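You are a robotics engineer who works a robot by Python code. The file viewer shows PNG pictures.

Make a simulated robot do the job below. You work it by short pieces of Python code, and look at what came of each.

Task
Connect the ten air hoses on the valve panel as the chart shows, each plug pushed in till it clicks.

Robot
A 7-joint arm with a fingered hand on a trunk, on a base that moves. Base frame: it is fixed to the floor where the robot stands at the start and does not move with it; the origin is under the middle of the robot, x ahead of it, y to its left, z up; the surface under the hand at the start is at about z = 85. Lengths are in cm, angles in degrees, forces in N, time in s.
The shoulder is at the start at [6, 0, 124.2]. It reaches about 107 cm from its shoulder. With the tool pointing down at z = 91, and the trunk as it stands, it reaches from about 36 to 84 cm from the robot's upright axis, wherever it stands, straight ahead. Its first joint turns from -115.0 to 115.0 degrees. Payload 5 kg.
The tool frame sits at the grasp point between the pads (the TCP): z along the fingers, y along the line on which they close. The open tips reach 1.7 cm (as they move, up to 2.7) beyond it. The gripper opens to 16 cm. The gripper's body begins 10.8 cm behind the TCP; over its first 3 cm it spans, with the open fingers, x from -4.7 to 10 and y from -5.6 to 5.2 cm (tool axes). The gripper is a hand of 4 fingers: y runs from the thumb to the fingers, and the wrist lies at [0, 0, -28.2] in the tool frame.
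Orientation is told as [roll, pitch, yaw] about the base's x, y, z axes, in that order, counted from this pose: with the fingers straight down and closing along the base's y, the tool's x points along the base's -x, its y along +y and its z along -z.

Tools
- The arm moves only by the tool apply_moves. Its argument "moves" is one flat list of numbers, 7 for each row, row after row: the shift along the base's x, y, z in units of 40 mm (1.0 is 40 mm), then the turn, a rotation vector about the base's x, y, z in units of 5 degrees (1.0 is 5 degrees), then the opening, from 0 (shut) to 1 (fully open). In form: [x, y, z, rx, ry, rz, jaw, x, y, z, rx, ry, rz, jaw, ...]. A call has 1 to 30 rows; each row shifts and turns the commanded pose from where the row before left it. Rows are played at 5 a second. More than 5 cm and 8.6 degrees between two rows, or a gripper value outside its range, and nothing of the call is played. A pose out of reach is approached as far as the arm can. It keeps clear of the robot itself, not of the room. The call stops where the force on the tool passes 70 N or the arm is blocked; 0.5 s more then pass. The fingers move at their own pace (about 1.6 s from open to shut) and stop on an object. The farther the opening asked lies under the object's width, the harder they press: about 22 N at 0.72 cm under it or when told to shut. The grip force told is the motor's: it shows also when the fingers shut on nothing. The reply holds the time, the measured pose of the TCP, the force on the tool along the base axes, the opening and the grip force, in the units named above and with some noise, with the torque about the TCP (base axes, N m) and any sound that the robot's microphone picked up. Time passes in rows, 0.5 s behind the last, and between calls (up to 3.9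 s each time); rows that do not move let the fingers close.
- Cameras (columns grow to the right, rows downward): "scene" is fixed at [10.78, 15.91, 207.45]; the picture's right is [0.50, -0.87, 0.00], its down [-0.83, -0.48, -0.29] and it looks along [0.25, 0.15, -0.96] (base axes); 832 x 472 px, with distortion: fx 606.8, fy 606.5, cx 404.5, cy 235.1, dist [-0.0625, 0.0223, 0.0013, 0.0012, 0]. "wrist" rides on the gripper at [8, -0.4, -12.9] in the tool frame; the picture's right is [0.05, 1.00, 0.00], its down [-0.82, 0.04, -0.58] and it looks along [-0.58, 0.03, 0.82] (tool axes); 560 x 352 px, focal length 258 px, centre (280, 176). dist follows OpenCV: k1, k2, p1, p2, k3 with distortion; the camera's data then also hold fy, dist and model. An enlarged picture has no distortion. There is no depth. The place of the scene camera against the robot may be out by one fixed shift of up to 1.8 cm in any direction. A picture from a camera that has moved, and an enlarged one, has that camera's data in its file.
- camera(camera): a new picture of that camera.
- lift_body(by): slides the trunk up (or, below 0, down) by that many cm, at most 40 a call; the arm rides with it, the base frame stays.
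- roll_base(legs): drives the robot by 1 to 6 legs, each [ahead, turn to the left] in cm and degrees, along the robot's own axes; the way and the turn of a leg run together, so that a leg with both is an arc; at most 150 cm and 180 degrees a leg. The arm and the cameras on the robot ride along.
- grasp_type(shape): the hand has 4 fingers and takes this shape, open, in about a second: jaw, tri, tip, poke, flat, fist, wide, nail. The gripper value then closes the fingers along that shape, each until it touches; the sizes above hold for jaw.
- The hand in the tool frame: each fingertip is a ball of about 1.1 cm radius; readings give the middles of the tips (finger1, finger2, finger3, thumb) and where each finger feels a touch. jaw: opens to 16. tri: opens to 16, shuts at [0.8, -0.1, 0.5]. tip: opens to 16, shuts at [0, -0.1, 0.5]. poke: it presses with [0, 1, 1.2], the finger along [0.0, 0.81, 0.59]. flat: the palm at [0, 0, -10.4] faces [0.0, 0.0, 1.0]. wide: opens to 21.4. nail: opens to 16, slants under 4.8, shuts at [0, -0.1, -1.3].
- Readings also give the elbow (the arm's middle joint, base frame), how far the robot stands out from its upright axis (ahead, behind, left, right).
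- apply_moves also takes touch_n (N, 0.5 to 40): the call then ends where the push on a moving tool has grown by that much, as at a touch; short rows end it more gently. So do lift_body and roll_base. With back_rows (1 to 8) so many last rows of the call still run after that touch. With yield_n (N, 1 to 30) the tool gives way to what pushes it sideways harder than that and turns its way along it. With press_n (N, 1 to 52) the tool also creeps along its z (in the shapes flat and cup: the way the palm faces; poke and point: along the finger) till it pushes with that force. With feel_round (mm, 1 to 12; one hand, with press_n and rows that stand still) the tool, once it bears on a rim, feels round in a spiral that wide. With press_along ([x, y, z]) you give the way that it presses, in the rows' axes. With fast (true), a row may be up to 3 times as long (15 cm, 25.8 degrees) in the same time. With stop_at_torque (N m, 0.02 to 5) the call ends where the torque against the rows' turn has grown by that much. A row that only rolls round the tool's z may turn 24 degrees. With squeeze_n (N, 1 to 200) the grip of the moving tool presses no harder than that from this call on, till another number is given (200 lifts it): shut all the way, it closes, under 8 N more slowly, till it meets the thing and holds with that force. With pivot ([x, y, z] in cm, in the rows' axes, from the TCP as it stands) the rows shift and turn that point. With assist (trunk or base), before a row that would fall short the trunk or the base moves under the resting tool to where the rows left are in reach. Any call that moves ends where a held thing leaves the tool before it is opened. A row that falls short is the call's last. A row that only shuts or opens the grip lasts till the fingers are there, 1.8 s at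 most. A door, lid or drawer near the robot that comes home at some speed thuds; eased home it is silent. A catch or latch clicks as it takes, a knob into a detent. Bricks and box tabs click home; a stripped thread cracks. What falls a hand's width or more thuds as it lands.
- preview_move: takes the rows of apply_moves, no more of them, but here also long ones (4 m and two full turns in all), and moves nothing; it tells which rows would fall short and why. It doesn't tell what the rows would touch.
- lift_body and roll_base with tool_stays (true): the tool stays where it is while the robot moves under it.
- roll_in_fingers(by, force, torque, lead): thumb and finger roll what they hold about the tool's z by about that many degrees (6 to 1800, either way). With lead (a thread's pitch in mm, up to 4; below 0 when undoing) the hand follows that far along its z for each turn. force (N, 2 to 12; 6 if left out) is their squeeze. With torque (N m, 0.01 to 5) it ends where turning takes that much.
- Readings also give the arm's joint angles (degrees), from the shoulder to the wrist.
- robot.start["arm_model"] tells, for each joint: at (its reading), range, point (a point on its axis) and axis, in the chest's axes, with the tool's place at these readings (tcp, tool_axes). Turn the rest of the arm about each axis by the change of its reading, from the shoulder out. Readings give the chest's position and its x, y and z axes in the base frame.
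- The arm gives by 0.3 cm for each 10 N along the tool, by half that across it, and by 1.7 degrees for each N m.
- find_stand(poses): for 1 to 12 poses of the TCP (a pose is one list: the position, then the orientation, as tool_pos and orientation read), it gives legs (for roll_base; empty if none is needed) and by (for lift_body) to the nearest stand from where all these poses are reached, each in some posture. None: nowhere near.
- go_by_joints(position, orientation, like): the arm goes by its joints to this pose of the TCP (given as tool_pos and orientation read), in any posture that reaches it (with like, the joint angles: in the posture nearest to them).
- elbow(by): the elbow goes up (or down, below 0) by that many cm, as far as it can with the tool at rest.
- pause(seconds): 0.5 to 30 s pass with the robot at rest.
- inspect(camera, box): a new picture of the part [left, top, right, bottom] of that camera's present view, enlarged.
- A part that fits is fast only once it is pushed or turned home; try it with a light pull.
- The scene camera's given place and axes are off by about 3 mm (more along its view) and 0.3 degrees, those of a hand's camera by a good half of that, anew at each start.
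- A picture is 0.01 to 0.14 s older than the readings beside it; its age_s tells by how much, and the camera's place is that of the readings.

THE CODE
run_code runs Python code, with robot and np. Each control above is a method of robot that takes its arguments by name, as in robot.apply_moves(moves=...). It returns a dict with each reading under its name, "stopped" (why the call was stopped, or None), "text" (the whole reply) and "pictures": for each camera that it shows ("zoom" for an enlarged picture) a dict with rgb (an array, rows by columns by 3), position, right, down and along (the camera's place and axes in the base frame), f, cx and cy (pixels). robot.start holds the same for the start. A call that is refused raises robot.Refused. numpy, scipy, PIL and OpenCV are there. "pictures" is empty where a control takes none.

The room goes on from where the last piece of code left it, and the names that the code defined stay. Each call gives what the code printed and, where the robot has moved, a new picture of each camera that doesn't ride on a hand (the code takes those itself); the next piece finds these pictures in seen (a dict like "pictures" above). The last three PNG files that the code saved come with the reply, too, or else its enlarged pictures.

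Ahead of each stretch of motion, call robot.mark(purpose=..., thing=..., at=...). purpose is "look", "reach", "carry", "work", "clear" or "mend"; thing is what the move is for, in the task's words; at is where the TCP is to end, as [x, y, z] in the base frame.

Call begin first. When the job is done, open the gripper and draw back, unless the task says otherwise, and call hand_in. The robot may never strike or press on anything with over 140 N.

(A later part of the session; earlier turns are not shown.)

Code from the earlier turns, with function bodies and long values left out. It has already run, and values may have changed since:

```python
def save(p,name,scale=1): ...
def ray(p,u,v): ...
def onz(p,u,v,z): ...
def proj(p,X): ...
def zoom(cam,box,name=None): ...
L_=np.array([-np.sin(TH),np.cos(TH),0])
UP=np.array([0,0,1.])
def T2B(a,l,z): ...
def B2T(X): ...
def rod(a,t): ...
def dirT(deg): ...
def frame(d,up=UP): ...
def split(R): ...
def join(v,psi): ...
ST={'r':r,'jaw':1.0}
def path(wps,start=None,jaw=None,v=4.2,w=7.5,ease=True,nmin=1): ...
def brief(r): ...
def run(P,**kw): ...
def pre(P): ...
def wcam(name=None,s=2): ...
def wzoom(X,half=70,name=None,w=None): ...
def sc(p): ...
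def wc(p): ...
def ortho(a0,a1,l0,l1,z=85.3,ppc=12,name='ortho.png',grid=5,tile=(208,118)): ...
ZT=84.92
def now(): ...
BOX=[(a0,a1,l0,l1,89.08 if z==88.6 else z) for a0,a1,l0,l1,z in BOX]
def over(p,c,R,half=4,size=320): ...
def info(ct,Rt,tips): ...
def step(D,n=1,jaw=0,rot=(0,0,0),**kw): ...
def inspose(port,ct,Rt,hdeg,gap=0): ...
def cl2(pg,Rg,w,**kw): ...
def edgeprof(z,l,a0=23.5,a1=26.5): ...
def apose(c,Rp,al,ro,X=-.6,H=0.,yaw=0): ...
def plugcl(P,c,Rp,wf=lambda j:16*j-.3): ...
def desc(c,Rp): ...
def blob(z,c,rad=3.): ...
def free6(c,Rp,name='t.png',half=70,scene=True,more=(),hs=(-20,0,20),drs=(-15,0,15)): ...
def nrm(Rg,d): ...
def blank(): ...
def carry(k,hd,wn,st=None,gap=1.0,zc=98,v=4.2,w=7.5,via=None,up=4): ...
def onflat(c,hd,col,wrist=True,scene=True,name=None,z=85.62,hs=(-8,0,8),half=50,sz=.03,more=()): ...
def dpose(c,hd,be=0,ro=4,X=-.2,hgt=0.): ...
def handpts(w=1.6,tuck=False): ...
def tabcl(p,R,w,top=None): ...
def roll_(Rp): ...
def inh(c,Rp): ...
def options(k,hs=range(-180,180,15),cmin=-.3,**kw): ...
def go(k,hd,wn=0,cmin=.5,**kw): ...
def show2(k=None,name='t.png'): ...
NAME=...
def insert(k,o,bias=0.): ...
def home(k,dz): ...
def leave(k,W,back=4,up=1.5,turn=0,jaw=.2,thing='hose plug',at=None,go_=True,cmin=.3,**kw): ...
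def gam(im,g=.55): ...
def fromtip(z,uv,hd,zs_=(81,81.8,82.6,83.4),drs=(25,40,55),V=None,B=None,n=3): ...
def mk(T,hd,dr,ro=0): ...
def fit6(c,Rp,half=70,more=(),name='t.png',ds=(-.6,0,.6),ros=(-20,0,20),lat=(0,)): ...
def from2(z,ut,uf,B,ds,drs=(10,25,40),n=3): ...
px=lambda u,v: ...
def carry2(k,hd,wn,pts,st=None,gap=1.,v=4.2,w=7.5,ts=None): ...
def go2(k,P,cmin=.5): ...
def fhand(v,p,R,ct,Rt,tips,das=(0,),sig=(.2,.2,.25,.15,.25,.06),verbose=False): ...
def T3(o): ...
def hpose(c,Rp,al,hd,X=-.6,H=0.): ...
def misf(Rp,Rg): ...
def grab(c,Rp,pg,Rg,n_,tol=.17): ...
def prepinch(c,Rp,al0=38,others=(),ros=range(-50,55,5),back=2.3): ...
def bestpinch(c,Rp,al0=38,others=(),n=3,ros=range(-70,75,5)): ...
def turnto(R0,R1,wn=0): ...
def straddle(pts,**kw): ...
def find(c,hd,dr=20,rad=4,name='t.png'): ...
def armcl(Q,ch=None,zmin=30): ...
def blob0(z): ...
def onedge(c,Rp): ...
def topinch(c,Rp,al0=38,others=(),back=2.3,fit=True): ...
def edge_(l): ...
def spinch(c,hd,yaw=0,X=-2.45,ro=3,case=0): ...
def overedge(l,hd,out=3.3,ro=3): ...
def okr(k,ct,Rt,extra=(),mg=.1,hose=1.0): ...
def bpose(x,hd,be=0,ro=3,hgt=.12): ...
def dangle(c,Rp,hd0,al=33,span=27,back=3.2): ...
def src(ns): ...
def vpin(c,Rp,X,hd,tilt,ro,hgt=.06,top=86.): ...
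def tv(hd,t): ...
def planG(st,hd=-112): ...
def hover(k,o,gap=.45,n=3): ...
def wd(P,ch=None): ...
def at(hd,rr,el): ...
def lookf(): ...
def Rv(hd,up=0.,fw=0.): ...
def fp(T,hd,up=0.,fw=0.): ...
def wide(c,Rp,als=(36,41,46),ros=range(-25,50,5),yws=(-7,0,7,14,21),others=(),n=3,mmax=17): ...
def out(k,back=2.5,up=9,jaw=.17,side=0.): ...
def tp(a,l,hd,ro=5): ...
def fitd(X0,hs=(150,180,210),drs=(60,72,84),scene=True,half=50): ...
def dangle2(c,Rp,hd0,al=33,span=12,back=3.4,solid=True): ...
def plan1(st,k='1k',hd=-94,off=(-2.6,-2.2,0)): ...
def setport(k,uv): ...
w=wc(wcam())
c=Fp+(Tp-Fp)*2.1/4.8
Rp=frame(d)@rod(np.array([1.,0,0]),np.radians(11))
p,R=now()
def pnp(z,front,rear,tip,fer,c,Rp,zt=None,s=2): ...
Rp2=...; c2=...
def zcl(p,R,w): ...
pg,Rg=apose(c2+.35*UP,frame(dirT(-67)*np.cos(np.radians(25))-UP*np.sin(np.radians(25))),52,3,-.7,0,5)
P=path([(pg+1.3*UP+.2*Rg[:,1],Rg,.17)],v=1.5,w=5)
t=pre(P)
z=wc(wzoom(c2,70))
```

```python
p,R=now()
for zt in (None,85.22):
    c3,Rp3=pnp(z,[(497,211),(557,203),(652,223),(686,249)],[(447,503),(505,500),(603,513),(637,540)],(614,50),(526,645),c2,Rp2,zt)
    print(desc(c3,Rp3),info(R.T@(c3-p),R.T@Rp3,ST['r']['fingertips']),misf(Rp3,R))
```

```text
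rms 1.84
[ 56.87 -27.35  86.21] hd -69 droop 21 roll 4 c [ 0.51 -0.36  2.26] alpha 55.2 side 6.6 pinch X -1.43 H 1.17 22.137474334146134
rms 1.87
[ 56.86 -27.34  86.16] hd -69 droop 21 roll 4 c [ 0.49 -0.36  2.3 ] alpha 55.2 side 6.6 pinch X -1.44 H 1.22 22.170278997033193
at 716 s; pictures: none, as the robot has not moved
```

```python
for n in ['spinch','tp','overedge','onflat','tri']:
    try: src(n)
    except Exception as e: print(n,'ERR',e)
w2=wc(wcam())
def curve3(v1,pts1,v2,pts2,s=2):
    p2=np.array(pts2,float)/s;t=np.linspace(0,len(p2)-1,300);p2=np.c_[np.interp(t,range(len(p2)),p2[:,0]),np.interp(t,range(len(p2)),p2[:,1])]
    for u,v in pts1:
        zs=np.arange(85,100,.1);X=np.array([onz(v1,u/s,v/s,zz) for zz in zs]);uv=proj(v2,X);d=np.linalg.norm(uv[:,None]-p2[None],axis=2).min(1);i=d.argmin();print(B2T(X[i]).round(1),round(d[i],1),end='; ')
    print()
print('K3');curve3(w,[(425,250),(450,224),(480,218),(515,224),(550,236),(590,257),(630,277)],w2,[(360,515),(385,485),(430,455),(480,441),(520,440),(570,447),(620,462),(680,483),(745,510)])
print('B4');curve3(w,[(515,277),(535,266),(560,252),(605,242),(640,247),(670,258),(683,275)],w2,[(445,660),(455,610),(475,565),(505,528),(570,490),(625,460),(680,453),(745,463)])
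print('K2');curve3(w2,[(537,340),(528,390),(515,440),(500,490),(488,540),(480,590),(473,645)],w,[(527,165),(522,195),(515,225),(508,260),(500,300),(490,350),(487,380),(495,410)])
```

```text
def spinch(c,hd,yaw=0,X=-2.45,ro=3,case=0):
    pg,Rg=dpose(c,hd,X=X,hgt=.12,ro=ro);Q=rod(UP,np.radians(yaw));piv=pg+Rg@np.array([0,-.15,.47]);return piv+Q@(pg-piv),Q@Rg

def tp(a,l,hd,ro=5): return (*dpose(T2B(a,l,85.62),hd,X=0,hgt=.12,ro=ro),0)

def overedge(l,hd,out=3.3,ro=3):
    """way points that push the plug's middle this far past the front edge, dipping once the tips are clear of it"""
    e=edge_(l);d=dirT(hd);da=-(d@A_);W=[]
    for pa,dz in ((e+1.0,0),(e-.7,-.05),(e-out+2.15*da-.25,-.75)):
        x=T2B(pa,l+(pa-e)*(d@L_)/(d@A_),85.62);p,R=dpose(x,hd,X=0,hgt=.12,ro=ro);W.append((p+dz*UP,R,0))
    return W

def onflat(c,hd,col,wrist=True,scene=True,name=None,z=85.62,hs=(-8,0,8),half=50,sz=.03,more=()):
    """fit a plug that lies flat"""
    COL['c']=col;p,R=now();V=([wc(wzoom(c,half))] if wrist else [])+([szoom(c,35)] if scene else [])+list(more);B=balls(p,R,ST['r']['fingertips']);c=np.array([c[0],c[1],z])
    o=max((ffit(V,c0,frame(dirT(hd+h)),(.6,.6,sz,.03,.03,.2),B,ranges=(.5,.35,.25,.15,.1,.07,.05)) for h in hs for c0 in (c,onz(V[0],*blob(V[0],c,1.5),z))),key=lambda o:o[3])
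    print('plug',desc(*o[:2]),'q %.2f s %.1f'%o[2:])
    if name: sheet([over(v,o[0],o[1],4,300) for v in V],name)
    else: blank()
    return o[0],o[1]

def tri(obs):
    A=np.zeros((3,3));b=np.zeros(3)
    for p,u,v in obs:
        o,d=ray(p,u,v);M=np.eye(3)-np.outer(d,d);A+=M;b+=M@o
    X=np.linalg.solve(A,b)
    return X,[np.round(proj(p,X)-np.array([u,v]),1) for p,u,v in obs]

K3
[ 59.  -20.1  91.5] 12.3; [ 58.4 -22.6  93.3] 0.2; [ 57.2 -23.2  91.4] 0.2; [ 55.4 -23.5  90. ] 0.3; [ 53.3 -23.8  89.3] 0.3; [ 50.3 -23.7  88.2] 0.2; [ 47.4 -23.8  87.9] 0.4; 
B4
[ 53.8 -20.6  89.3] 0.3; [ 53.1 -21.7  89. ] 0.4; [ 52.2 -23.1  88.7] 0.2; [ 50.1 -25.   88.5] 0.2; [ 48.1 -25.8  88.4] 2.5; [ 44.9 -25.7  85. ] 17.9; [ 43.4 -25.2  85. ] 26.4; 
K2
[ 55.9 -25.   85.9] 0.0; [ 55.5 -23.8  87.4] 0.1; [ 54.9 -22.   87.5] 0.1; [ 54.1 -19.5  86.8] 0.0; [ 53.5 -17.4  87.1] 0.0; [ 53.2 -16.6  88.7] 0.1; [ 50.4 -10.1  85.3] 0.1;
at 716 s; pictures: none, as the robot has not moved
```

```python
zz=wc(zoom('wrist',[235,165,385,275]));save(gam(zz['rgb'],.6),'w.png',2);print(zz['f'])
from scipy.ndimage import map_coordinates
def hw(w0,u,v,du,dv,dia=None):
    X=onz(w0,u/2,v/2,88.);z=wc(wzoom(X,46,w=w0));o,d0=ray(w0,u/2,v/2);o,d1=ray(w0,(u+du*.1)/2,(v+dv*.1)/2)
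    a0,a1=proj(z,o+15*d0),proj(z,o+15*d1);t=(a1-a0)/np.linalg.norm(a1-a0);n=np.array([-t[1],t[0]]);s=np.arange(-45,45,.25)
    im=z['rgb'].astype(float);pr=np.mean([[map_coordinates(im[...,k],(a0[None]+s[:,None]*n+j*t)[:,::-1].T,order=1) for k in range(3)] for j in range(-6,7,2)],0)
    g=np.linalg.norm(np.gradient(pr,axis=1),axis=0);i0=g[:len(s)//2-20].argmax();i1=len(s)//2+20+g[len(s)//2+20:].argmax()
    r0,r1=ray(z,*(a0+s[i0]*n))[1],ray(z,*(a0+s[i1]*n))[1];tt=d1-d0;tt/=np.linalg.norm(tt);e=r1-r0;e-=tt*(e@tt);ang=np.linalg.norm(e);dm=(r0+r1)/np.linalg.norm(r0+r1)
    return ang,o,dm
ang,o,dm=hw(w2,535,350,-2,10);Xf=c3-2.6*Rp3[:,0];dia=ang*np.linalg.norm(Xf-o);print('dia',dia)
for nm,q in [('K2',(526,400,-2,10)),('K2',(506,470,-3,10)),('K2',(482,580,-1,10)),('K2',(475,630,-1,10)),('K3',(440,452,10,-4)),('K3',(485,441,10,-1)),('K3',(560,446,10,2)),('K3',(700,492,10,4)),('B4',(545,503,10,-6)),('B4',(590,477,10,-6)),('B4',(680,453,10,0)),('B4',(725,458,10,2)),('B4',(455,610,3,-10))]:
    ang,o,dm=hw(w2,*q);print(nm,q[:2],B2T(o+dm*dia/ang))
```

```text
824.8
dia 0.4812715893983225
K2 (526, 400) [ 55.41 -23.45  87.37]
K2 (506, 470) [ 54.89 -21.36  88.4 ]
K2 (482, 580) [ 54.34 -19.4   91.11]
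K2 (475, 630) [ 53.86 -18.23  91.76]
K3 (440, 452) [ 57.16 -22.02  90.21]
K3 (485, 441) [ 55.83 -21.64  87.91]
K3 (560, 446) [ 53.42 -22.57  87.22]
K3 (700, 492) [ 45.41 -21.95  83.65]
B4 (545, 503) [ 53.26 -21.26  88.99]
B4 (590, 477) [ 51.83 -22.04  87.56]
B4 (680, 453) [ 50.03 -24.72  87.97]
B4 (725, 458) [ 48.14 -25.09  87.4 ]
B4 (455, 610) [ 54.4  -17.98  91.13]
at 716 s; pictures: w.png
```

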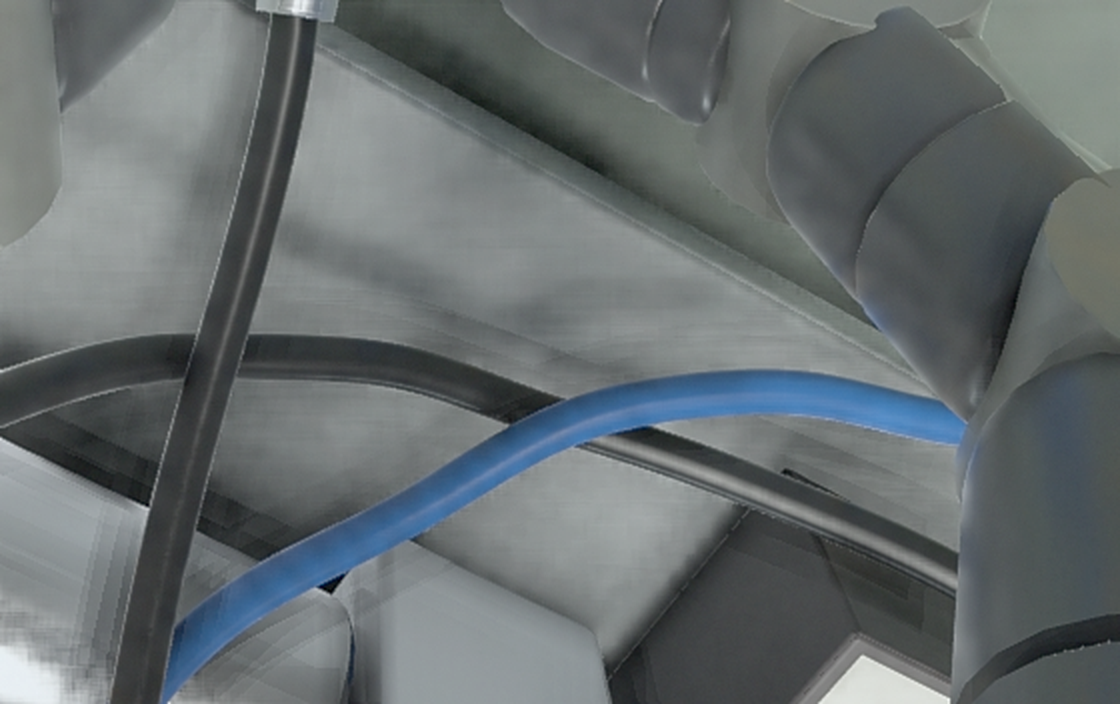

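```python
c,Rp=c3.copy(),Rp3.copy();c[2]=86.19
res=[]
for al in (50,54,58):
  for ro in (1,3,5,7):
    for yw in (0,4,8,12):
      for X in (-.7,-.8,-.9):
        for H in (-.05,0,.05,.1):
            pg,Rg=apose(c,Rp,al,ro,X,H,yw);q=pg+.2*Rg[:,1]
            zc=min(zcl(q,Rg,2.1)[0],zcl(pg,Rg,1.6)[0]+.03)
            Hh=handpts(2.1);Xw=q+Hh[:,:3]@Rg.T;b0=(np.hypot(np.maximum(0,-25-Xw@L_),np.maximum(0,Xw[:,2]-86))-Hh[:,3]).min()
            if zc<-.05 or b0<0: continue
            th=Rp.T@(pg+Rg@[0,-2.1,.37]-c);fi=Rp.T@(pg+Rg@[0,1.8,.57]-c)
            res.append((round(th[2]+.5*max(0,abs(th[2]+fi[2])),2),al,ro,yw,X,H,zc,round(b0,2),th.round(2),fi.round(2)))
res.sort(key=lambda t:t[0])
for o in res[:12]: print(o)
```

```text
(np.float64(0.11), 58, 1, 0, -0.7, 0.1, -0.05, np.float64(0.03), array([-0.75,  1.96,  0.01]), array([-0.65, -1.94,  0.19]))
at 716 s; pictures: none, as the robot has not moved
```

```python
res=[]
for al in (48,51,54):
  for ro in (1,2,3,4,5):
    for yw in (0,2,4,6,8):
      for X in (-.6,-.7,-.8,-.9):
        for H in (.05,.1,.15,.2):
            pg,Rg=apose(c,Rp,al,ro,X,H,yw);q=pg+.25*Rg[:,1]
            zc=zcl(q,Rg,2.1)[0];sp=zcl(pg,Rg,1.6)[0]
            Hh=handpts(2.1);Xw=q+Hh[:,:3]@Rg.T;b0=(np.hypot(np.maximum(0,-25-Xw@L_),np.maximum(0,Xw[:,2]-86))-Hh[:,3]).min()
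            if zc<-.06 or b0<-.02 or sp<-.25: continue
            th=Rp.T@(pg+Rg@[0,-2.1,.37]-c);fi=Rp.T@(pg+Rg@[0,1.8,.57]-c)
            res.append((round(float(th[2]+.5*max(0,abs(th[2]+fi[2]))),2),al,ro,yw,X,H,zc,sp,round(float(b0),2),th.round(2),fi.round(2)))
res.sort(key=lambda t:t[0])
for o in res[:14]: print(o)
```

```text
(0.1, 51, 1, 2, -0.7, 0.1, -0.06, -0.06, -0.01, array([-0.83,  1.95, -0.  ]), array([-0.57, -1.94,  0.2 ]))
(0.1, 51, 1, 6, -0.6, 0.1, -0.04, -0.04, -0.02, array([-0.87,  1.94,  0.  ]), array([-0.33, -1.92,  0.2 ]))
(0.1, 54, 1, 0, -0.8, 0.1, -0.04, -0.04, -0.02, array([-0.86,  1.96,  0.  ]), array([-0.74, -1.94,  0.2 ]))
(0.1, 54, 1, 2, -0.7, 0.1, -0.05, -0.05, -0.0, array([-0.83,  1.96,  0.  ]), array([-0.57, -1.94,  0.2 ]))
(0.1, 54, 1, 4, -0.6, 0.1, -0.05, -0.05, 0.02, array([-0.79,  1.95,  0.  ]), array([-0.41, -1.93,  0.2 ]))
(0.1, 54, 1, 6, -0.6, 0.1, -0.03, -0.03, -0.01, array([-0.86,  1.94,  0.  ]), array([-0.34, -1.92,  0.2 ]))
(0.16, 48, 2, 0, -0.8, 0.15, -0.05, -0.05, -0.02, array([-0.87,  1.96,  0.01]), array([-0.73, -1.93,  0.29]))
(0.16, 48, 2, 2, -0.7, 0.15, -0.06, -0.06, 0.0, array([-0.83,  1.96,  0.01]), array([-0.57, -1.93,  0.29]))
(0.16, 48, 2, 6, -0.6, 0.15, -0.04, -0.04, -0.01, array([-0.87,  1.95,  0.01]), array([-0.33, -1.91,  0.29]))
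(0.16, 51, 2, 0, -0.8, 0.15, -0.04, -0.04, -0.01, array([-0.86,  1.96,  0.01]), array([-0.74, -1.93,  0.28]))
(0.16, 51, 2, 2, -0.7, 0.15, -0.05, -0.05, 0.01, array([-0.83,  1.96,  0.01]), array([-0.57, -1.93,  0.28]))
(0.16, 51, 2, 4, -0.6, 0.15, -0.06, -0.06, 0.03, array([-0.8 ,  1.95,  0.02]), array([-0.4 , -1.92,  0.28]))
(0.17, 51, 2, 6, -0.6, 0.15, -0.03, -0.03, -0.01, array([-0.87,  1.95,  0.02]), array([-0.33, -1.91,  0.28]))
(0.17, 54, 2, 0, -0.7, 0.15, -0.06, -0.06, 0.05, array([-0.76,  1.96,  0.02]), array([-0.64, -1.93,  0.28]))
at 716 s; pictures: none, as the robot has not moved
```

```python
pg,Rg=apose(c,Rp,51,1,-.7,.1,3);q=pg+.2*Rg[:,1]
P=path([(q+.7*UP,Rg,.15),(q,Rg,.14)],v=1.0,w=5);print(pre(P),B2T(q))
robot.mark(purpose='reach',thing='black hose plug',at=q.tolist());r=run(P,touch_n=3)
p,R=now();print(B2T(p),zcl(p,R,2.2),r['fingertips'])
z=wc(wzoom(c,70));save(gam(z['rgb'],.5),'w.png',2);save(gam(over(z,c,Rp,4,330),.6),'t.png',1)
```

```text
every row is in reach [ 56.26 -26.78  86.99]
t 717.7 T [ 56.57 -26.89  87.2 ] o [0.1, 17.6, 146.0] F [0.6, -1.4, 0.8] M [0.04, -0.01, -0.06] w 2.29 g 0.0 q [ -6  67 -21 101  59   7  84] stop: stopped in row 4: the force on the tool changed by as much as was asked; the commanded pose now lies on the row's line, as far along as the tool got
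   | touch: [-, -, -, [-1.09, -2.8, 0.84]]
   | joints allow a turn about the tool's z of: [110.0, -360.0]
   | stopped in row 4: the force on the tool changed by as much as was asked; the commanded pose now lies on the row's line, as far along as the tool got
[ 56.5  -27.1   87.14] (0.1, [-0.7, -2.6, 1.9]) [[2.96, 11.58, -0.67], [-0.05, 2.1, 0.58], [-3.0, 11.88, -1.01], [0.03, -2.41, 0.44]]
at 718 s; pictures: scene, w.png, t.png
```

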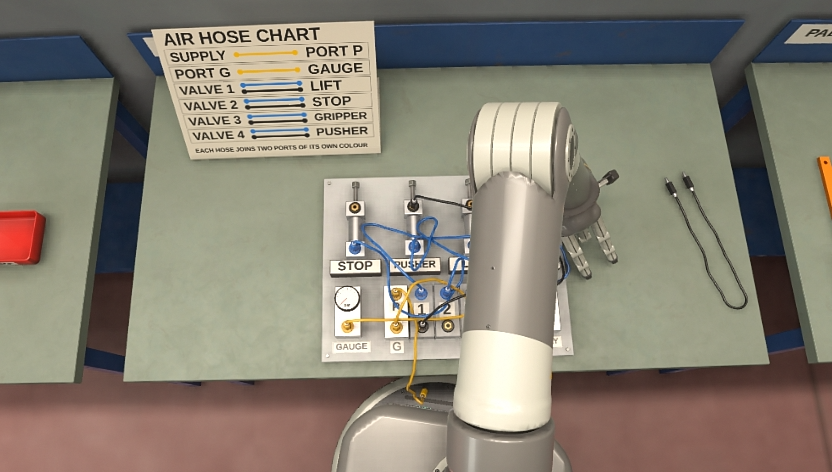

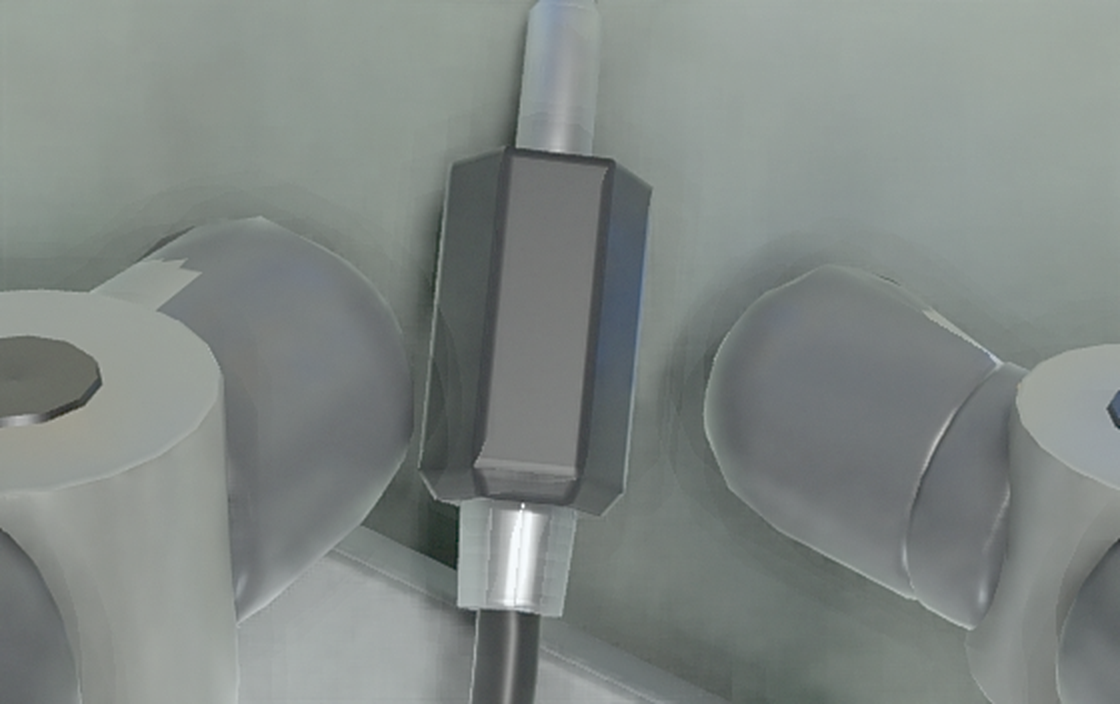

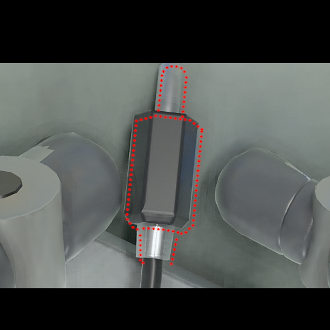

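```python
for zt in (None,85.22):
    c4,Rp4=pnp(z,[(451,166),(508,146),(614,158),(652,188)],[(419,470),(478,460),(578,467),(624,490)],None,(510,611),c,Rp,zt)
    tp_=np.array(ST['r']['fingertips'])
    print(desc(c4,Rp4),info(R.T@(c4-p),R.T@Rp4,tp_),Rp4.T@(p+R@tp_[3]-c4),Rp4.T@(p+R@tp_[1]-c4))
print(B2T(onz(z,340/2,552/2,86)),B2T(onz(z,650/2,702/2,86)))
```

```text
rms 1.13
[ 56.98 -27.41  86.13] hd -69 droop 24 roll 2 c [ 0.16 -0.3   1.12] alpha 48.9 side 3.1 pinch X -0.52 H 0.34 [-0.66  2.1   0.3 ] [-0.38 -2.41  0.41]
rms 1.15
[ 56.98 -27.42  86.16] hd -69 droop 24 roll 2 c [ 0.18 -0.3   1.08] alpha 49.0 side 3.1 pinch X -0.51 H 0.31 [-0.65  2.1   0.26] [-0.37 -2.41  0.38]
[ 57.58 -25.13  86.  ] [ 54.74 -25.13  86.  ]
at 718 s; pictures: none, as the robot has not moved
```

```python
robot.mark(purpose='reach',thing='black hose plug',at=(p-.15*UP).tolist())
r=step(.14*R[:,1]-.17*UP,1,.14);r=step([0,0,0],1,0,squeeze_n=5);brief(r);print(r['fingertips'])
p,R=now();z=wc(wzoom(c4-.3*Rp4[:,0]*-1,75));save(gam(z['rgb'],.5),'w.png',2);blank()
```

```text
t 719.5 T [ 56.33 -26.87  87.11] o [-0.1, 17.4, 146.0] F [0.8, 0.0, 4.0] M [0.07, -0.06, -0.06] w 1.14 g 5.1 q [ -6  67 -20 101  59   6  84] stop: None
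   | mean force: [1.6, -0.56, 3.31]
   | touch: [-, [-0.1, 0.82, 0.79], -, [-0.43, -1.45, 1.14]]
   | joints allow a turn about the tool's z of: [110.0, -360.0]
[[2.99, 11.28, -0.48], [0.03, 1.62, 0.63], [-3.0, 11.27, -0.51], [0.02, -1.92, 0.41]]
at 720 s; pictures: scene, w.png, t.png
```

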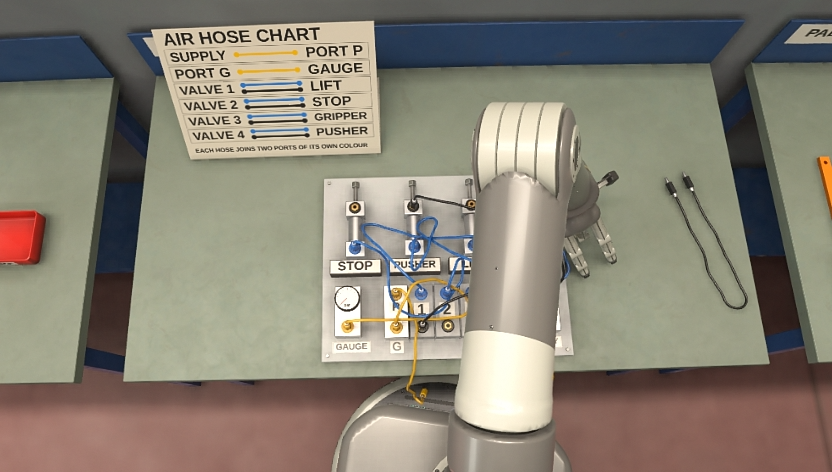

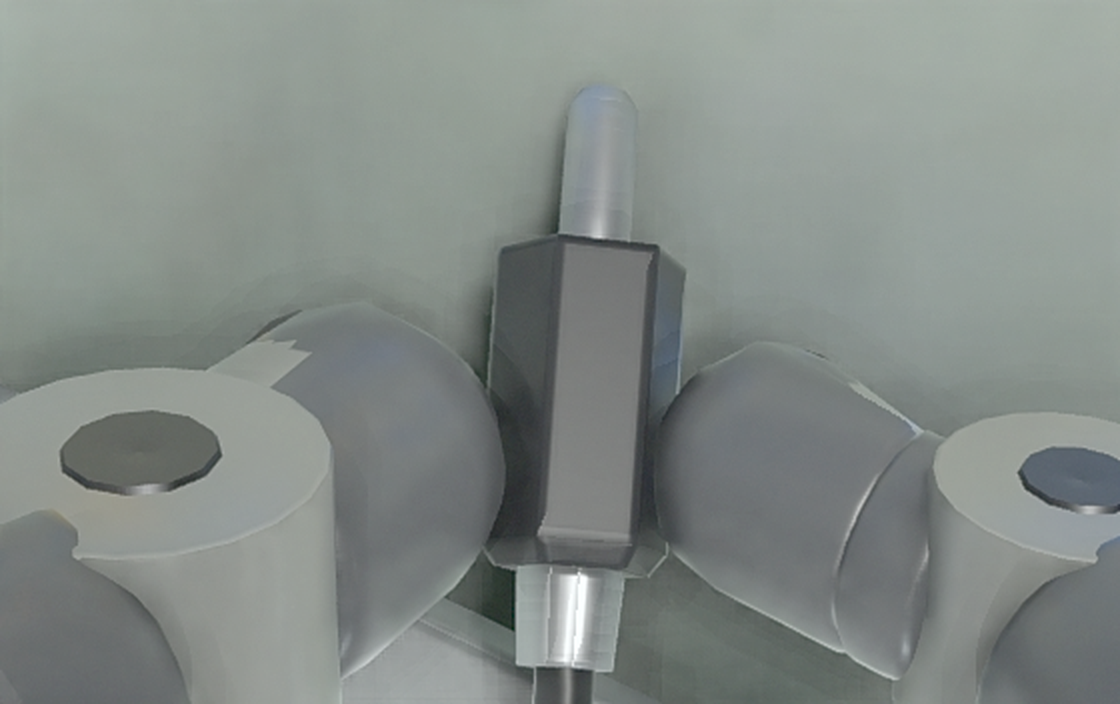

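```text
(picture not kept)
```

```python
for zt in (None,85.22):
    c5,Rp5=pnp(z,[(499,249),(558,234),(658,243),(686,270)],[None,(540,528),(633,533),(668,546)],(603,83),(565,669),c4,Rp4,zt)
    tp_=np.array(ST['r']['fingertips'])
    print(desc(c5,Rp5),info(R.T@(c5-p),R.T@Rp5,tp_),Rp5.T@(p+R@tp_[3]-c5),Rp5.T@(p+R@tp_[1]-c5))
```

```text
rms 1.59
[ 56.63 -27.42  86.04] hd -67 droop 20 roll 8 c [ 0.23 -0.12  1.1 ] alpha 52.6 side 1.4 pinch X -0.52 H 0.34 [-0.63  1.82  0.16] [-0.4  -1.7   0.51]
rms 1.59
[ 56.63 -27.42  86.05] hd -67 droop 20 roll 8 c [ 0.23 -0.12  1.1 ] alpha 52.6 side 1.4 pinch X -0.52 H 0.33 [-0.63  1.82  0.15] [-0.4 -1.7  0.5]
at 720 s; pictures: none, as the robot has not moved
```

```python
ST['ct'],ST['Rt']=R.T@(c5-p),R.T@Rp5;ct,Rt=ST['ct'],ST['Rt']
print(okr('LIk',ct,Rt))
pi,Ri=inspose('LIk',ct,Rt,30,1.);f=turnto(R,Ri,0)
va,qa=split(R)
W=[(p+2.2*UP-.2*L_,R,0),(T2B(57.5,-26,95),join(tv(-55,8),qa+12),0),(T2B(59,-23,101),join(tv(-30,30),qa+33),0)]
P=path(W,jaw=0,v=3,w=7);print(pre(P),wd(P),[cl2(a,b,1.3)[0][0] for a,b,j in P])
robot.mark(purpose='carry',thing='hose plug to port '+NAME['LIk'],at=pi.tolist());r=run(P);print(r['fingertips'])
p,R=now();z=wc(wzoom(p+R@(ct+.3*Rt[:,0]),75));save(gam(z['rgb'],.5),'w.png',2);wcam('t.png')
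```

```text
10..30 70..100
turn 97
every row is in reach [56, 55, 55, 56, 58, 61, 63, 65, 67, 70, 72, 72] [-0.2, 0.9, 3.0, 4.0, 4.3, 4.2, 4.1, 4.0, 3.6, 3.8, 4.3, 4.6]
t 722.2 T [ 58.7  -23.7  100.07] o [2.1, -25.2, 173.8] F [0.1, 0.6, 0.6] M [0.01, -0.02, 0.0] w 0.01 g 3.3 q [  1  71 -27  64   2  92  60] stop: stopped in row 11: the held thing left the tool; the commanded pose is now the measured one
   | joints allow a turn about the tool's z of: [170.0, -260.0]
   | stopped in row 11: the held thing left the tool; the commanded pose is now the measured one
[[2.97, 12.46, -1.34], [-0.01, 0.92, 0.61], [-3.02, 12.42, -1.44], [0.02, -1.26, 0.38]]
at 722 s; pictures: scene, w.png, t.png
```

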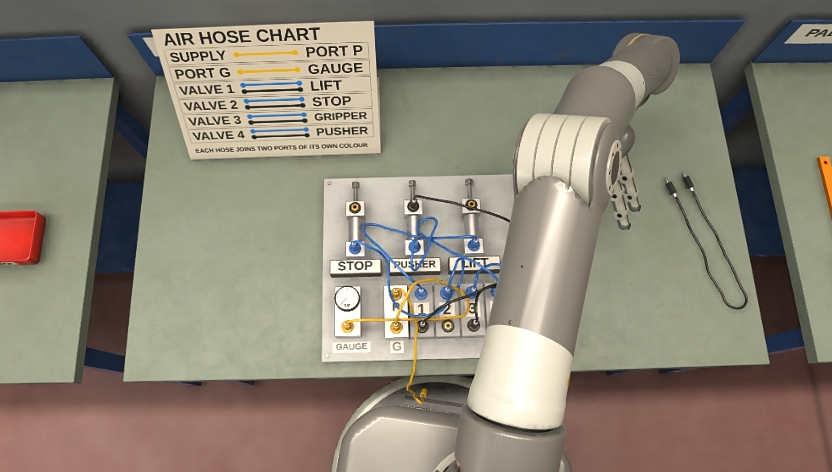

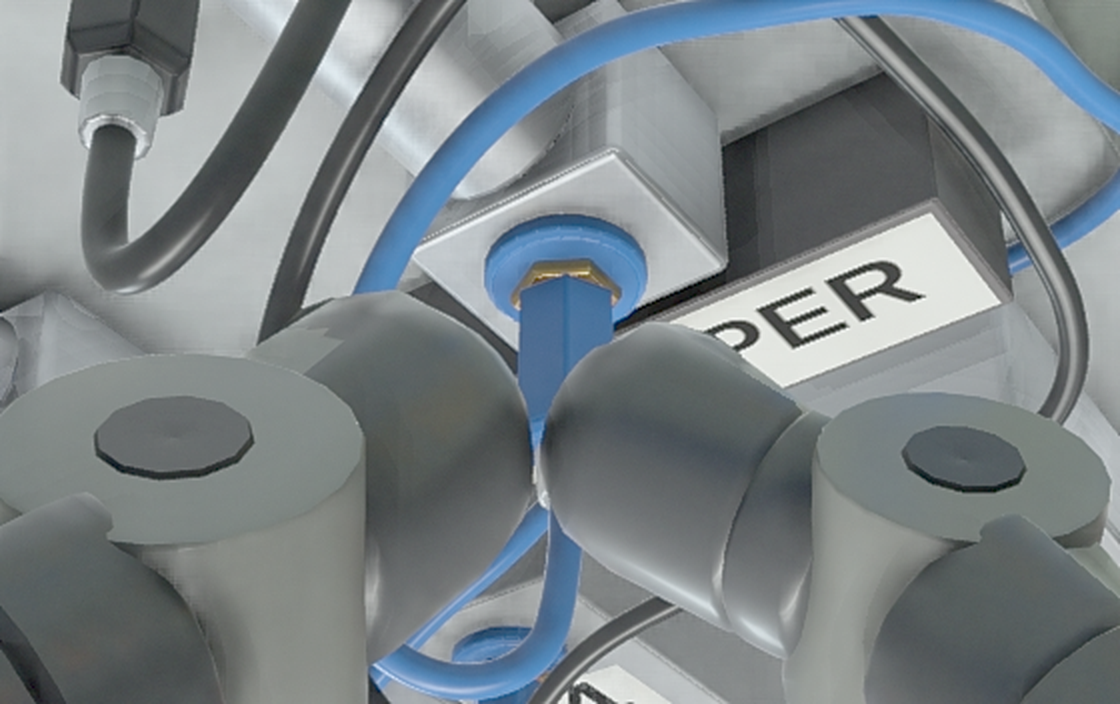

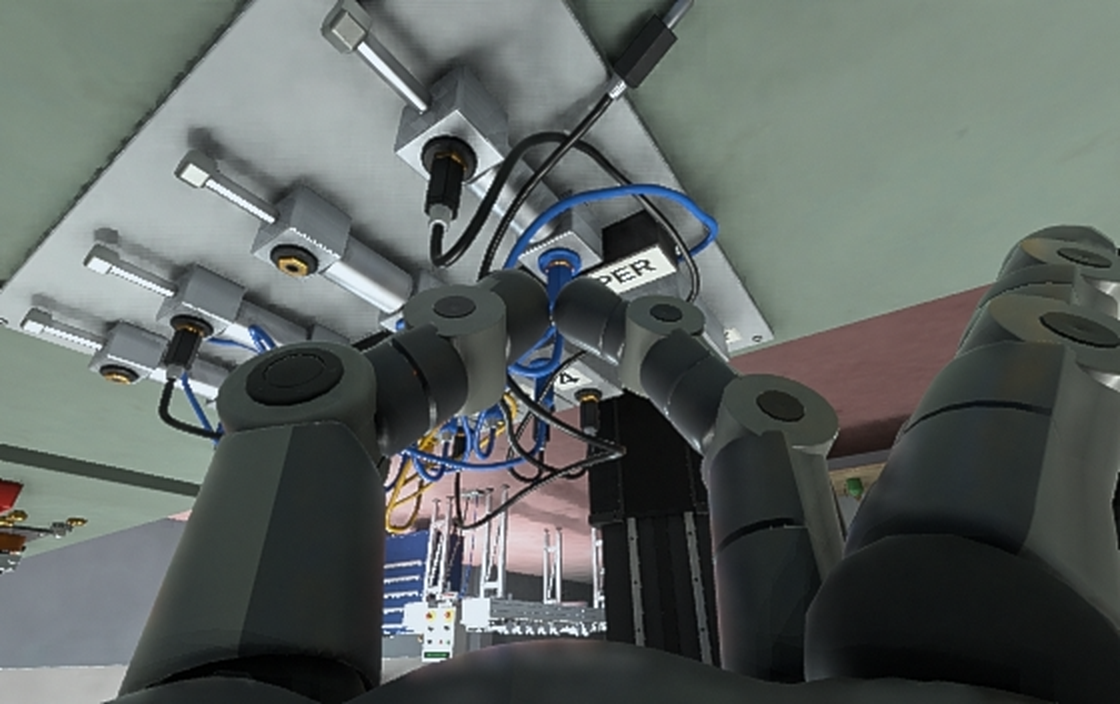

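```python
z=wc(zoom('wrist',[280,0,376,60]));save(gam(z['rgb'],.5),'w.png',2);w3=wc(wcam())
print(B2T(onz(w3,324,25,86.1)))
for j,bx in enumerate(BOX): print(j,np.round(bx,1))
ortho(28,70,-35,5,z=88,ppc=22,name='t.png')
```

```text
[ 56.55 -27.08  86.1 ]
0 [ 27.6  67.2 -25.2  24.8  86. ]
1 [ 31.9  42.4 -12.7  12.5  89.2]
2 [ 32.4  42.4 -22.3 -17.1  89.2]
3 [32.3 42.2 16.8 21.9 89.2]
4 [38.5 41.7 17.1 21.7 91.1]
5 [ 38.4  41.8 -21.4 -17.9  91.3]
6 [44.8 47.8 12.7 23.1 89.1]
7 [48.4 51.8 16.  20.1 89.2]
8 [51.8 57.  16.6 19.4 88.9]
9 [57.  60.4 16.  20.1 89.2]
10 [60.4 65.3 17.1 18.9 88.4]
11 [45.  47.9  0.8 11.2 89.1]
12 [48.4 51.8  3.9  8.  89.2]
13 [51.8 57.   4.6  7.4 88.9]
14 [57.  60.4  3.9  8.  89.2]
15 [60.4 65.3  5.1  6.9 88.4]
16 [ 45.   47.9 -11.3  -0.9  89.1]
17 [48.4 51.8 -8.2 -4.1 89.2]
18 [51.8 57.  -7.5 -4.7 88.9]
19 [57.  60.4 -8.2 -4.1 89.2]
20 [60.4 65.3 -7.  -5.2 88.4]
21 [ 45.   47.9 -23.4 -13.   89.1]
22 [ 48.4  51.8 -20.2 -16.1  89.2]
23 [ 51.8  57.  -19.6 -16.8  88.9]
24 [ 57.   60.4 -20.2 -16.1  89.2]
25 [ 60.4  65.3 -19.1 -17.3  88.4]
26 [37.7 42.5 17.9 20.9 91.1]
at 722 s; pictures: w.png, t.png
```

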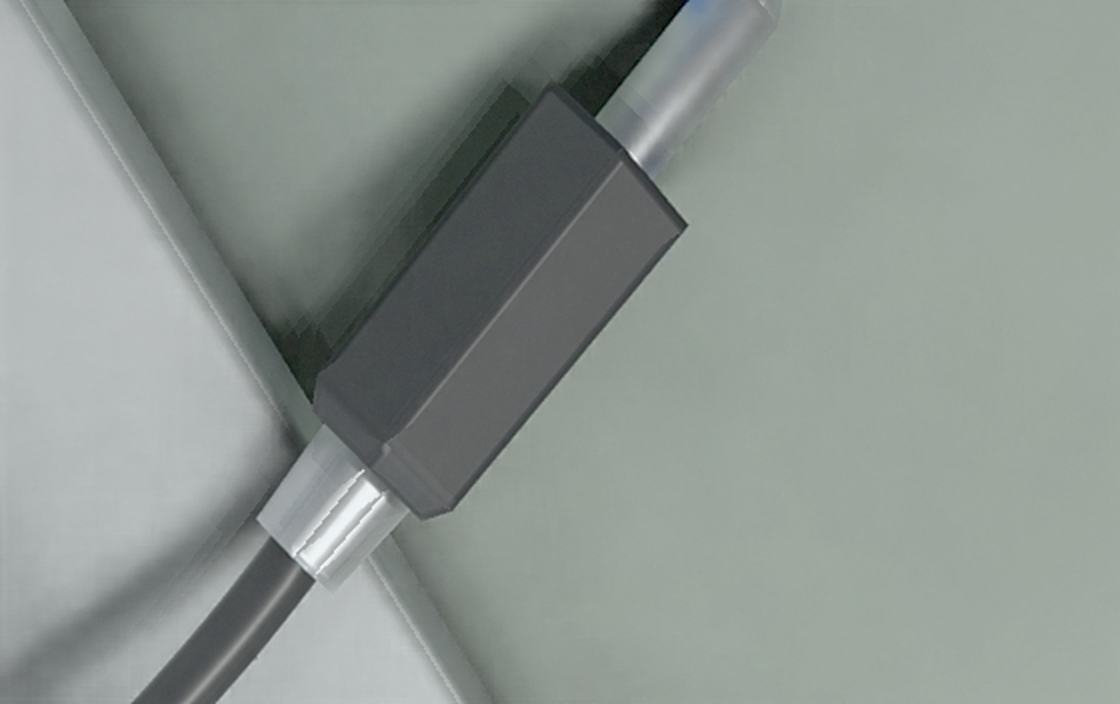

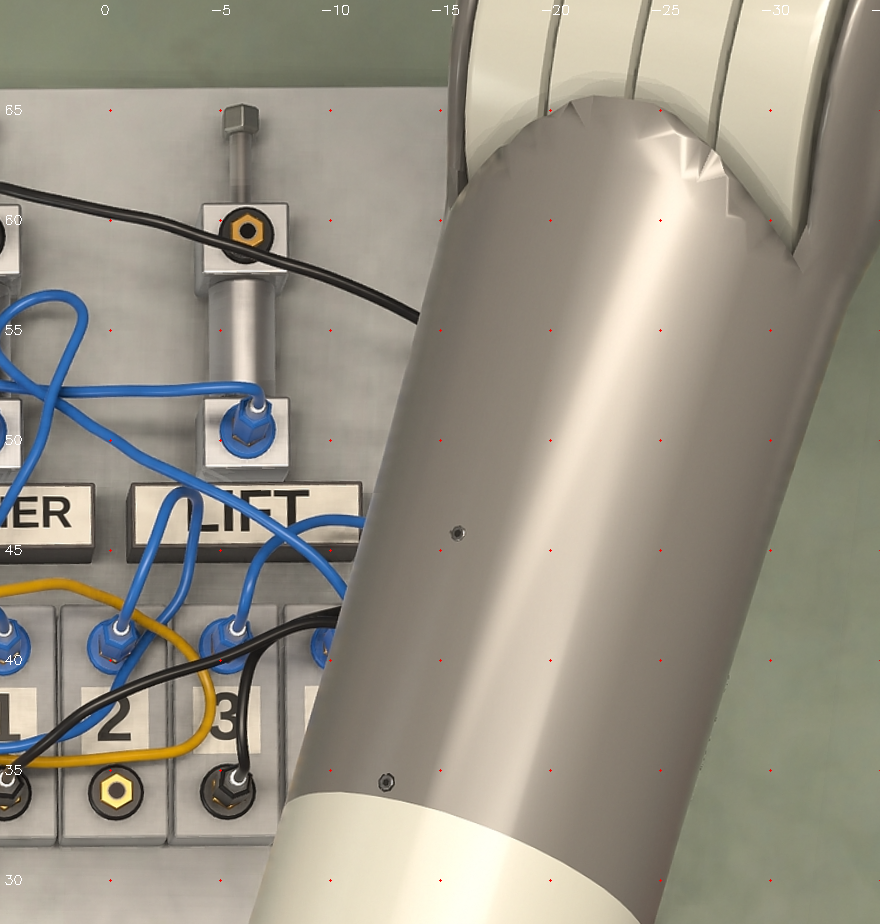

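```python
import types
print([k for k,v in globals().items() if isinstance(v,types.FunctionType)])
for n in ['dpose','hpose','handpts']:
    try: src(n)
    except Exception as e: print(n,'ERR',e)
blank()
```

```text
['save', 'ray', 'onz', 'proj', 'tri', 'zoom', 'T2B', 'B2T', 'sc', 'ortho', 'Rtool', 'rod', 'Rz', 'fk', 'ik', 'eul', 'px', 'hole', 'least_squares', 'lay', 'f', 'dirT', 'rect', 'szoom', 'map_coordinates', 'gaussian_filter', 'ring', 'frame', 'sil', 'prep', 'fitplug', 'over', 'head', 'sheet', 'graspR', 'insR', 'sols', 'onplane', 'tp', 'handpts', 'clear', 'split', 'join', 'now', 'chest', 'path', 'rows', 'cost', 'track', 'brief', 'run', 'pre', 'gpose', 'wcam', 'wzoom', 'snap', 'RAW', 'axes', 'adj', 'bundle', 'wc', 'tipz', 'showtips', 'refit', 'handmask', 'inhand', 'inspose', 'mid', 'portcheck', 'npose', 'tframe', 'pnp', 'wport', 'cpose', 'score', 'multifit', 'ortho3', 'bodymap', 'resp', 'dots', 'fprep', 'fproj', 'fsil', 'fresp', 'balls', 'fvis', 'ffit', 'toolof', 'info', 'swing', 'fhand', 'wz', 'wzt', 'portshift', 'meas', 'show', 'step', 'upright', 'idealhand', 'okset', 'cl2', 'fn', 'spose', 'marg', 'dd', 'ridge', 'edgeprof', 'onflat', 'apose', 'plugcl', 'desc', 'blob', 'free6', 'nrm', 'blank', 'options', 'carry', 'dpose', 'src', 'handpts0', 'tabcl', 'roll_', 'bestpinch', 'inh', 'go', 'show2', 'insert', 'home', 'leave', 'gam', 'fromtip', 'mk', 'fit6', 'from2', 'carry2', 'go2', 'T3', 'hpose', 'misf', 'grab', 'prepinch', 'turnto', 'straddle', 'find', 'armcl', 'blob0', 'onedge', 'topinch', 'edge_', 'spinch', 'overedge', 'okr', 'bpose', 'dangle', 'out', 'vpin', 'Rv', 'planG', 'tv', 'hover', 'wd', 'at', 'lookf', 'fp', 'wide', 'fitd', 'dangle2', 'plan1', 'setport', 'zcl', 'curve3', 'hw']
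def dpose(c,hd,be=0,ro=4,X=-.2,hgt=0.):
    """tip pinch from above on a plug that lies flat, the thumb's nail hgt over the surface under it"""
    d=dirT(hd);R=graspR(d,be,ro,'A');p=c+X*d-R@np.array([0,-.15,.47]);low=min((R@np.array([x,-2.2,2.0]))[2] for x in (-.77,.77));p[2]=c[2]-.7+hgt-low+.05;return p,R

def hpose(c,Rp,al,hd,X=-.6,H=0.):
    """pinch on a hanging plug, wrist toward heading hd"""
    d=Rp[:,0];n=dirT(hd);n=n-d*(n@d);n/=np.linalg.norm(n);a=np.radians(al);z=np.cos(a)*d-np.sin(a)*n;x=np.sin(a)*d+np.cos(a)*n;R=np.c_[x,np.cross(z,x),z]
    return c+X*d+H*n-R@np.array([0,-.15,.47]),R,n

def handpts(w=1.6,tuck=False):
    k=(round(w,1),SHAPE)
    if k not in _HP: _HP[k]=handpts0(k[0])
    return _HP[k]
at 722 s; pictures: t.png
```

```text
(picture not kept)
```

```python
c0=T2B(56.55,-27.08,86.1);F0=frame(dirT(-68)*np.cos(np.radians(21))-UP*np.sin(np.radians(21)))
for ro in (0,30):
  for zt in (None,85.22):
    c6,Rp6=pnp(z,[(551,83),(624,152),(689,227),None],[(316,376),(388,441),(453,508),None],None,(293,552),c0,F0@rod(np.array([1.,0,0]),np.radians(ro)),zt)
    print(desc(c6,Rp6))
save(gam(over(z,c6,Rp6,4,330),.6),'t.png',2)
```

```text
rms 0.87
[ 56.37 -26.79  85.88] hd -77 droop 20 roll 5
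rms 0.95
[ 56.43 -26.82  85.97] hd -77 droop 19 roll 5
rms 0.87
[ 56.37 -26.79  85.88] hd -77 droop 20 roll 5
rms 0.95
[ 56.43 -26.82  85.97] hd -77 droop 19 roll 5
at 722 s; pictures: t.png
```

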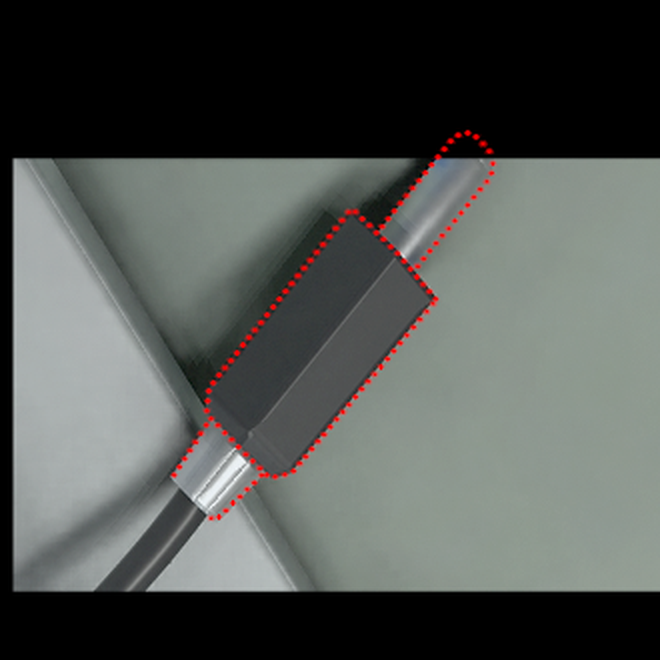

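```python
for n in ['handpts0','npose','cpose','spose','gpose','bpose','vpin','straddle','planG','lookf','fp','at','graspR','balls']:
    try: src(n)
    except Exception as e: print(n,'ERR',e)
blank()
```

```text
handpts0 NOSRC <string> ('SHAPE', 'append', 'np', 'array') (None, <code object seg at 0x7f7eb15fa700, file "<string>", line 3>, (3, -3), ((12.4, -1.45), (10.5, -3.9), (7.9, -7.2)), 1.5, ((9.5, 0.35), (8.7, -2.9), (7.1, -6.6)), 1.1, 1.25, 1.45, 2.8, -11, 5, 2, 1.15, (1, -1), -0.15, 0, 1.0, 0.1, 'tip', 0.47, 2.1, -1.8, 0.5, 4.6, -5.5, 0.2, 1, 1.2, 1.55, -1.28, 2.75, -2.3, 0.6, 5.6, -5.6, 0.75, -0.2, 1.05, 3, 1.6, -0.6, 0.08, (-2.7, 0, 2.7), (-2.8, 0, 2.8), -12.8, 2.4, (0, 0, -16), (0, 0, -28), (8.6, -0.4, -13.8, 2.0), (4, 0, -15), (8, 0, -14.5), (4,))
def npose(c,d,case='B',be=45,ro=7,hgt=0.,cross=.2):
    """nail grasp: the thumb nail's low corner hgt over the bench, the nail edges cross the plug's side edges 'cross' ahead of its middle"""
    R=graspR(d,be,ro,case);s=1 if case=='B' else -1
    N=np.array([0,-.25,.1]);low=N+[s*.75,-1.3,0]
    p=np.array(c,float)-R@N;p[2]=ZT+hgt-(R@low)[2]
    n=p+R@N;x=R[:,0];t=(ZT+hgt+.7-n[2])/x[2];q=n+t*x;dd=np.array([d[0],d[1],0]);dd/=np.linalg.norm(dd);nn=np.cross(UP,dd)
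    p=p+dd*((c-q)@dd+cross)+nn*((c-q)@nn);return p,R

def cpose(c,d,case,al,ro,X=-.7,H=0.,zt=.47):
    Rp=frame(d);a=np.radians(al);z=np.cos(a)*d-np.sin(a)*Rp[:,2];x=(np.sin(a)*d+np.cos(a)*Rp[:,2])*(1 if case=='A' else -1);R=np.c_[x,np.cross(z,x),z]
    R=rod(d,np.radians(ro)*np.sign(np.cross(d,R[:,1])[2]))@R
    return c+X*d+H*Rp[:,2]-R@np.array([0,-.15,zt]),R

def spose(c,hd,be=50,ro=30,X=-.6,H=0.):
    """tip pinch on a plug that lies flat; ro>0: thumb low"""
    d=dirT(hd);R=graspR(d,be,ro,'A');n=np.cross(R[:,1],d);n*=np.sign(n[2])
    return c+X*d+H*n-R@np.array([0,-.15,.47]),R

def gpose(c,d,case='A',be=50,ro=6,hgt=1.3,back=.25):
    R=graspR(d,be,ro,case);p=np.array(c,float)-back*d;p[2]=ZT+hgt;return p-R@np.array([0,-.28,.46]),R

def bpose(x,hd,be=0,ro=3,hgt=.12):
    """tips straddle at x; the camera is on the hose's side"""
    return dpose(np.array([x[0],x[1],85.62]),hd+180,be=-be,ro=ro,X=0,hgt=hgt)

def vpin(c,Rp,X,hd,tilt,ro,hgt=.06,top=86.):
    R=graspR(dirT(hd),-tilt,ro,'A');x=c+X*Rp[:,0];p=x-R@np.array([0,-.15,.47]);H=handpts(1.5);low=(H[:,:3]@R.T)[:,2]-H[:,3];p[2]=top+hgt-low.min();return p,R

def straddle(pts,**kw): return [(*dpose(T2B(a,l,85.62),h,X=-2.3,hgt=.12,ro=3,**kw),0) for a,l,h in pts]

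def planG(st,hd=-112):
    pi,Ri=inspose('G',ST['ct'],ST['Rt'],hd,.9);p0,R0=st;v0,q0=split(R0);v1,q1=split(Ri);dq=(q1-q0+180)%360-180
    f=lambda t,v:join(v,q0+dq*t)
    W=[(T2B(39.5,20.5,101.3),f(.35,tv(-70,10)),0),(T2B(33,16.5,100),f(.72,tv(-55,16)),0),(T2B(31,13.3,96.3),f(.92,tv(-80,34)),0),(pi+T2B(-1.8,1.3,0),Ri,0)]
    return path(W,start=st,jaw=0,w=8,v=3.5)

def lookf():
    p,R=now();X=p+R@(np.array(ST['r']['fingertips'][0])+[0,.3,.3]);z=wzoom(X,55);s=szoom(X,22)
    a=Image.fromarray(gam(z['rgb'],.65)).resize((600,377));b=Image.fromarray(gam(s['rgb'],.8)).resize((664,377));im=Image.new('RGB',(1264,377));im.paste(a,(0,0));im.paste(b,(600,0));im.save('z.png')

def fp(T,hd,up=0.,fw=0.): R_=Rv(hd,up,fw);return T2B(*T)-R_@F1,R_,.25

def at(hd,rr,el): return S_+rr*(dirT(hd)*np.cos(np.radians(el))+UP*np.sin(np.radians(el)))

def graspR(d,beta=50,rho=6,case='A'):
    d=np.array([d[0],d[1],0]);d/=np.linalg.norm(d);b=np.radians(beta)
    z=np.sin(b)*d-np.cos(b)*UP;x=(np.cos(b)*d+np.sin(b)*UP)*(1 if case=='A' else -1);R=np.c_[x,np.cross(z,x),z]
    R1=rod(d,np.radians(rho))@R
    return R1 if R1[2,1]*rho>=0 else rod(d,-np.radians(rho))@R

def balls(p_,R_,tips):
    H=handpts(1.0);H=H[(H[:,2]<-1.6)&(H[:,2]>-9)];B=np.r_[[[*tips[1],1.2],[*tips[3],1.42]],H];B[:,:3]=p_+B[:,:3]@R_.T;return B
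at 722 s; pictures: t.png
```

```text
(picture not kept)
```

```python
zw=wc(zoom('wrist',[185,165,345,275]));save(gam(zw['rgb'],.6),'w.png',2)
zs=sc(zoom('scene',[385,235,535,345]));save(gam(zs['rgb'],.8),'s.png',1.5);blank()
```

```text
at 722 s; pictures: w.png, s.png, t.png
```

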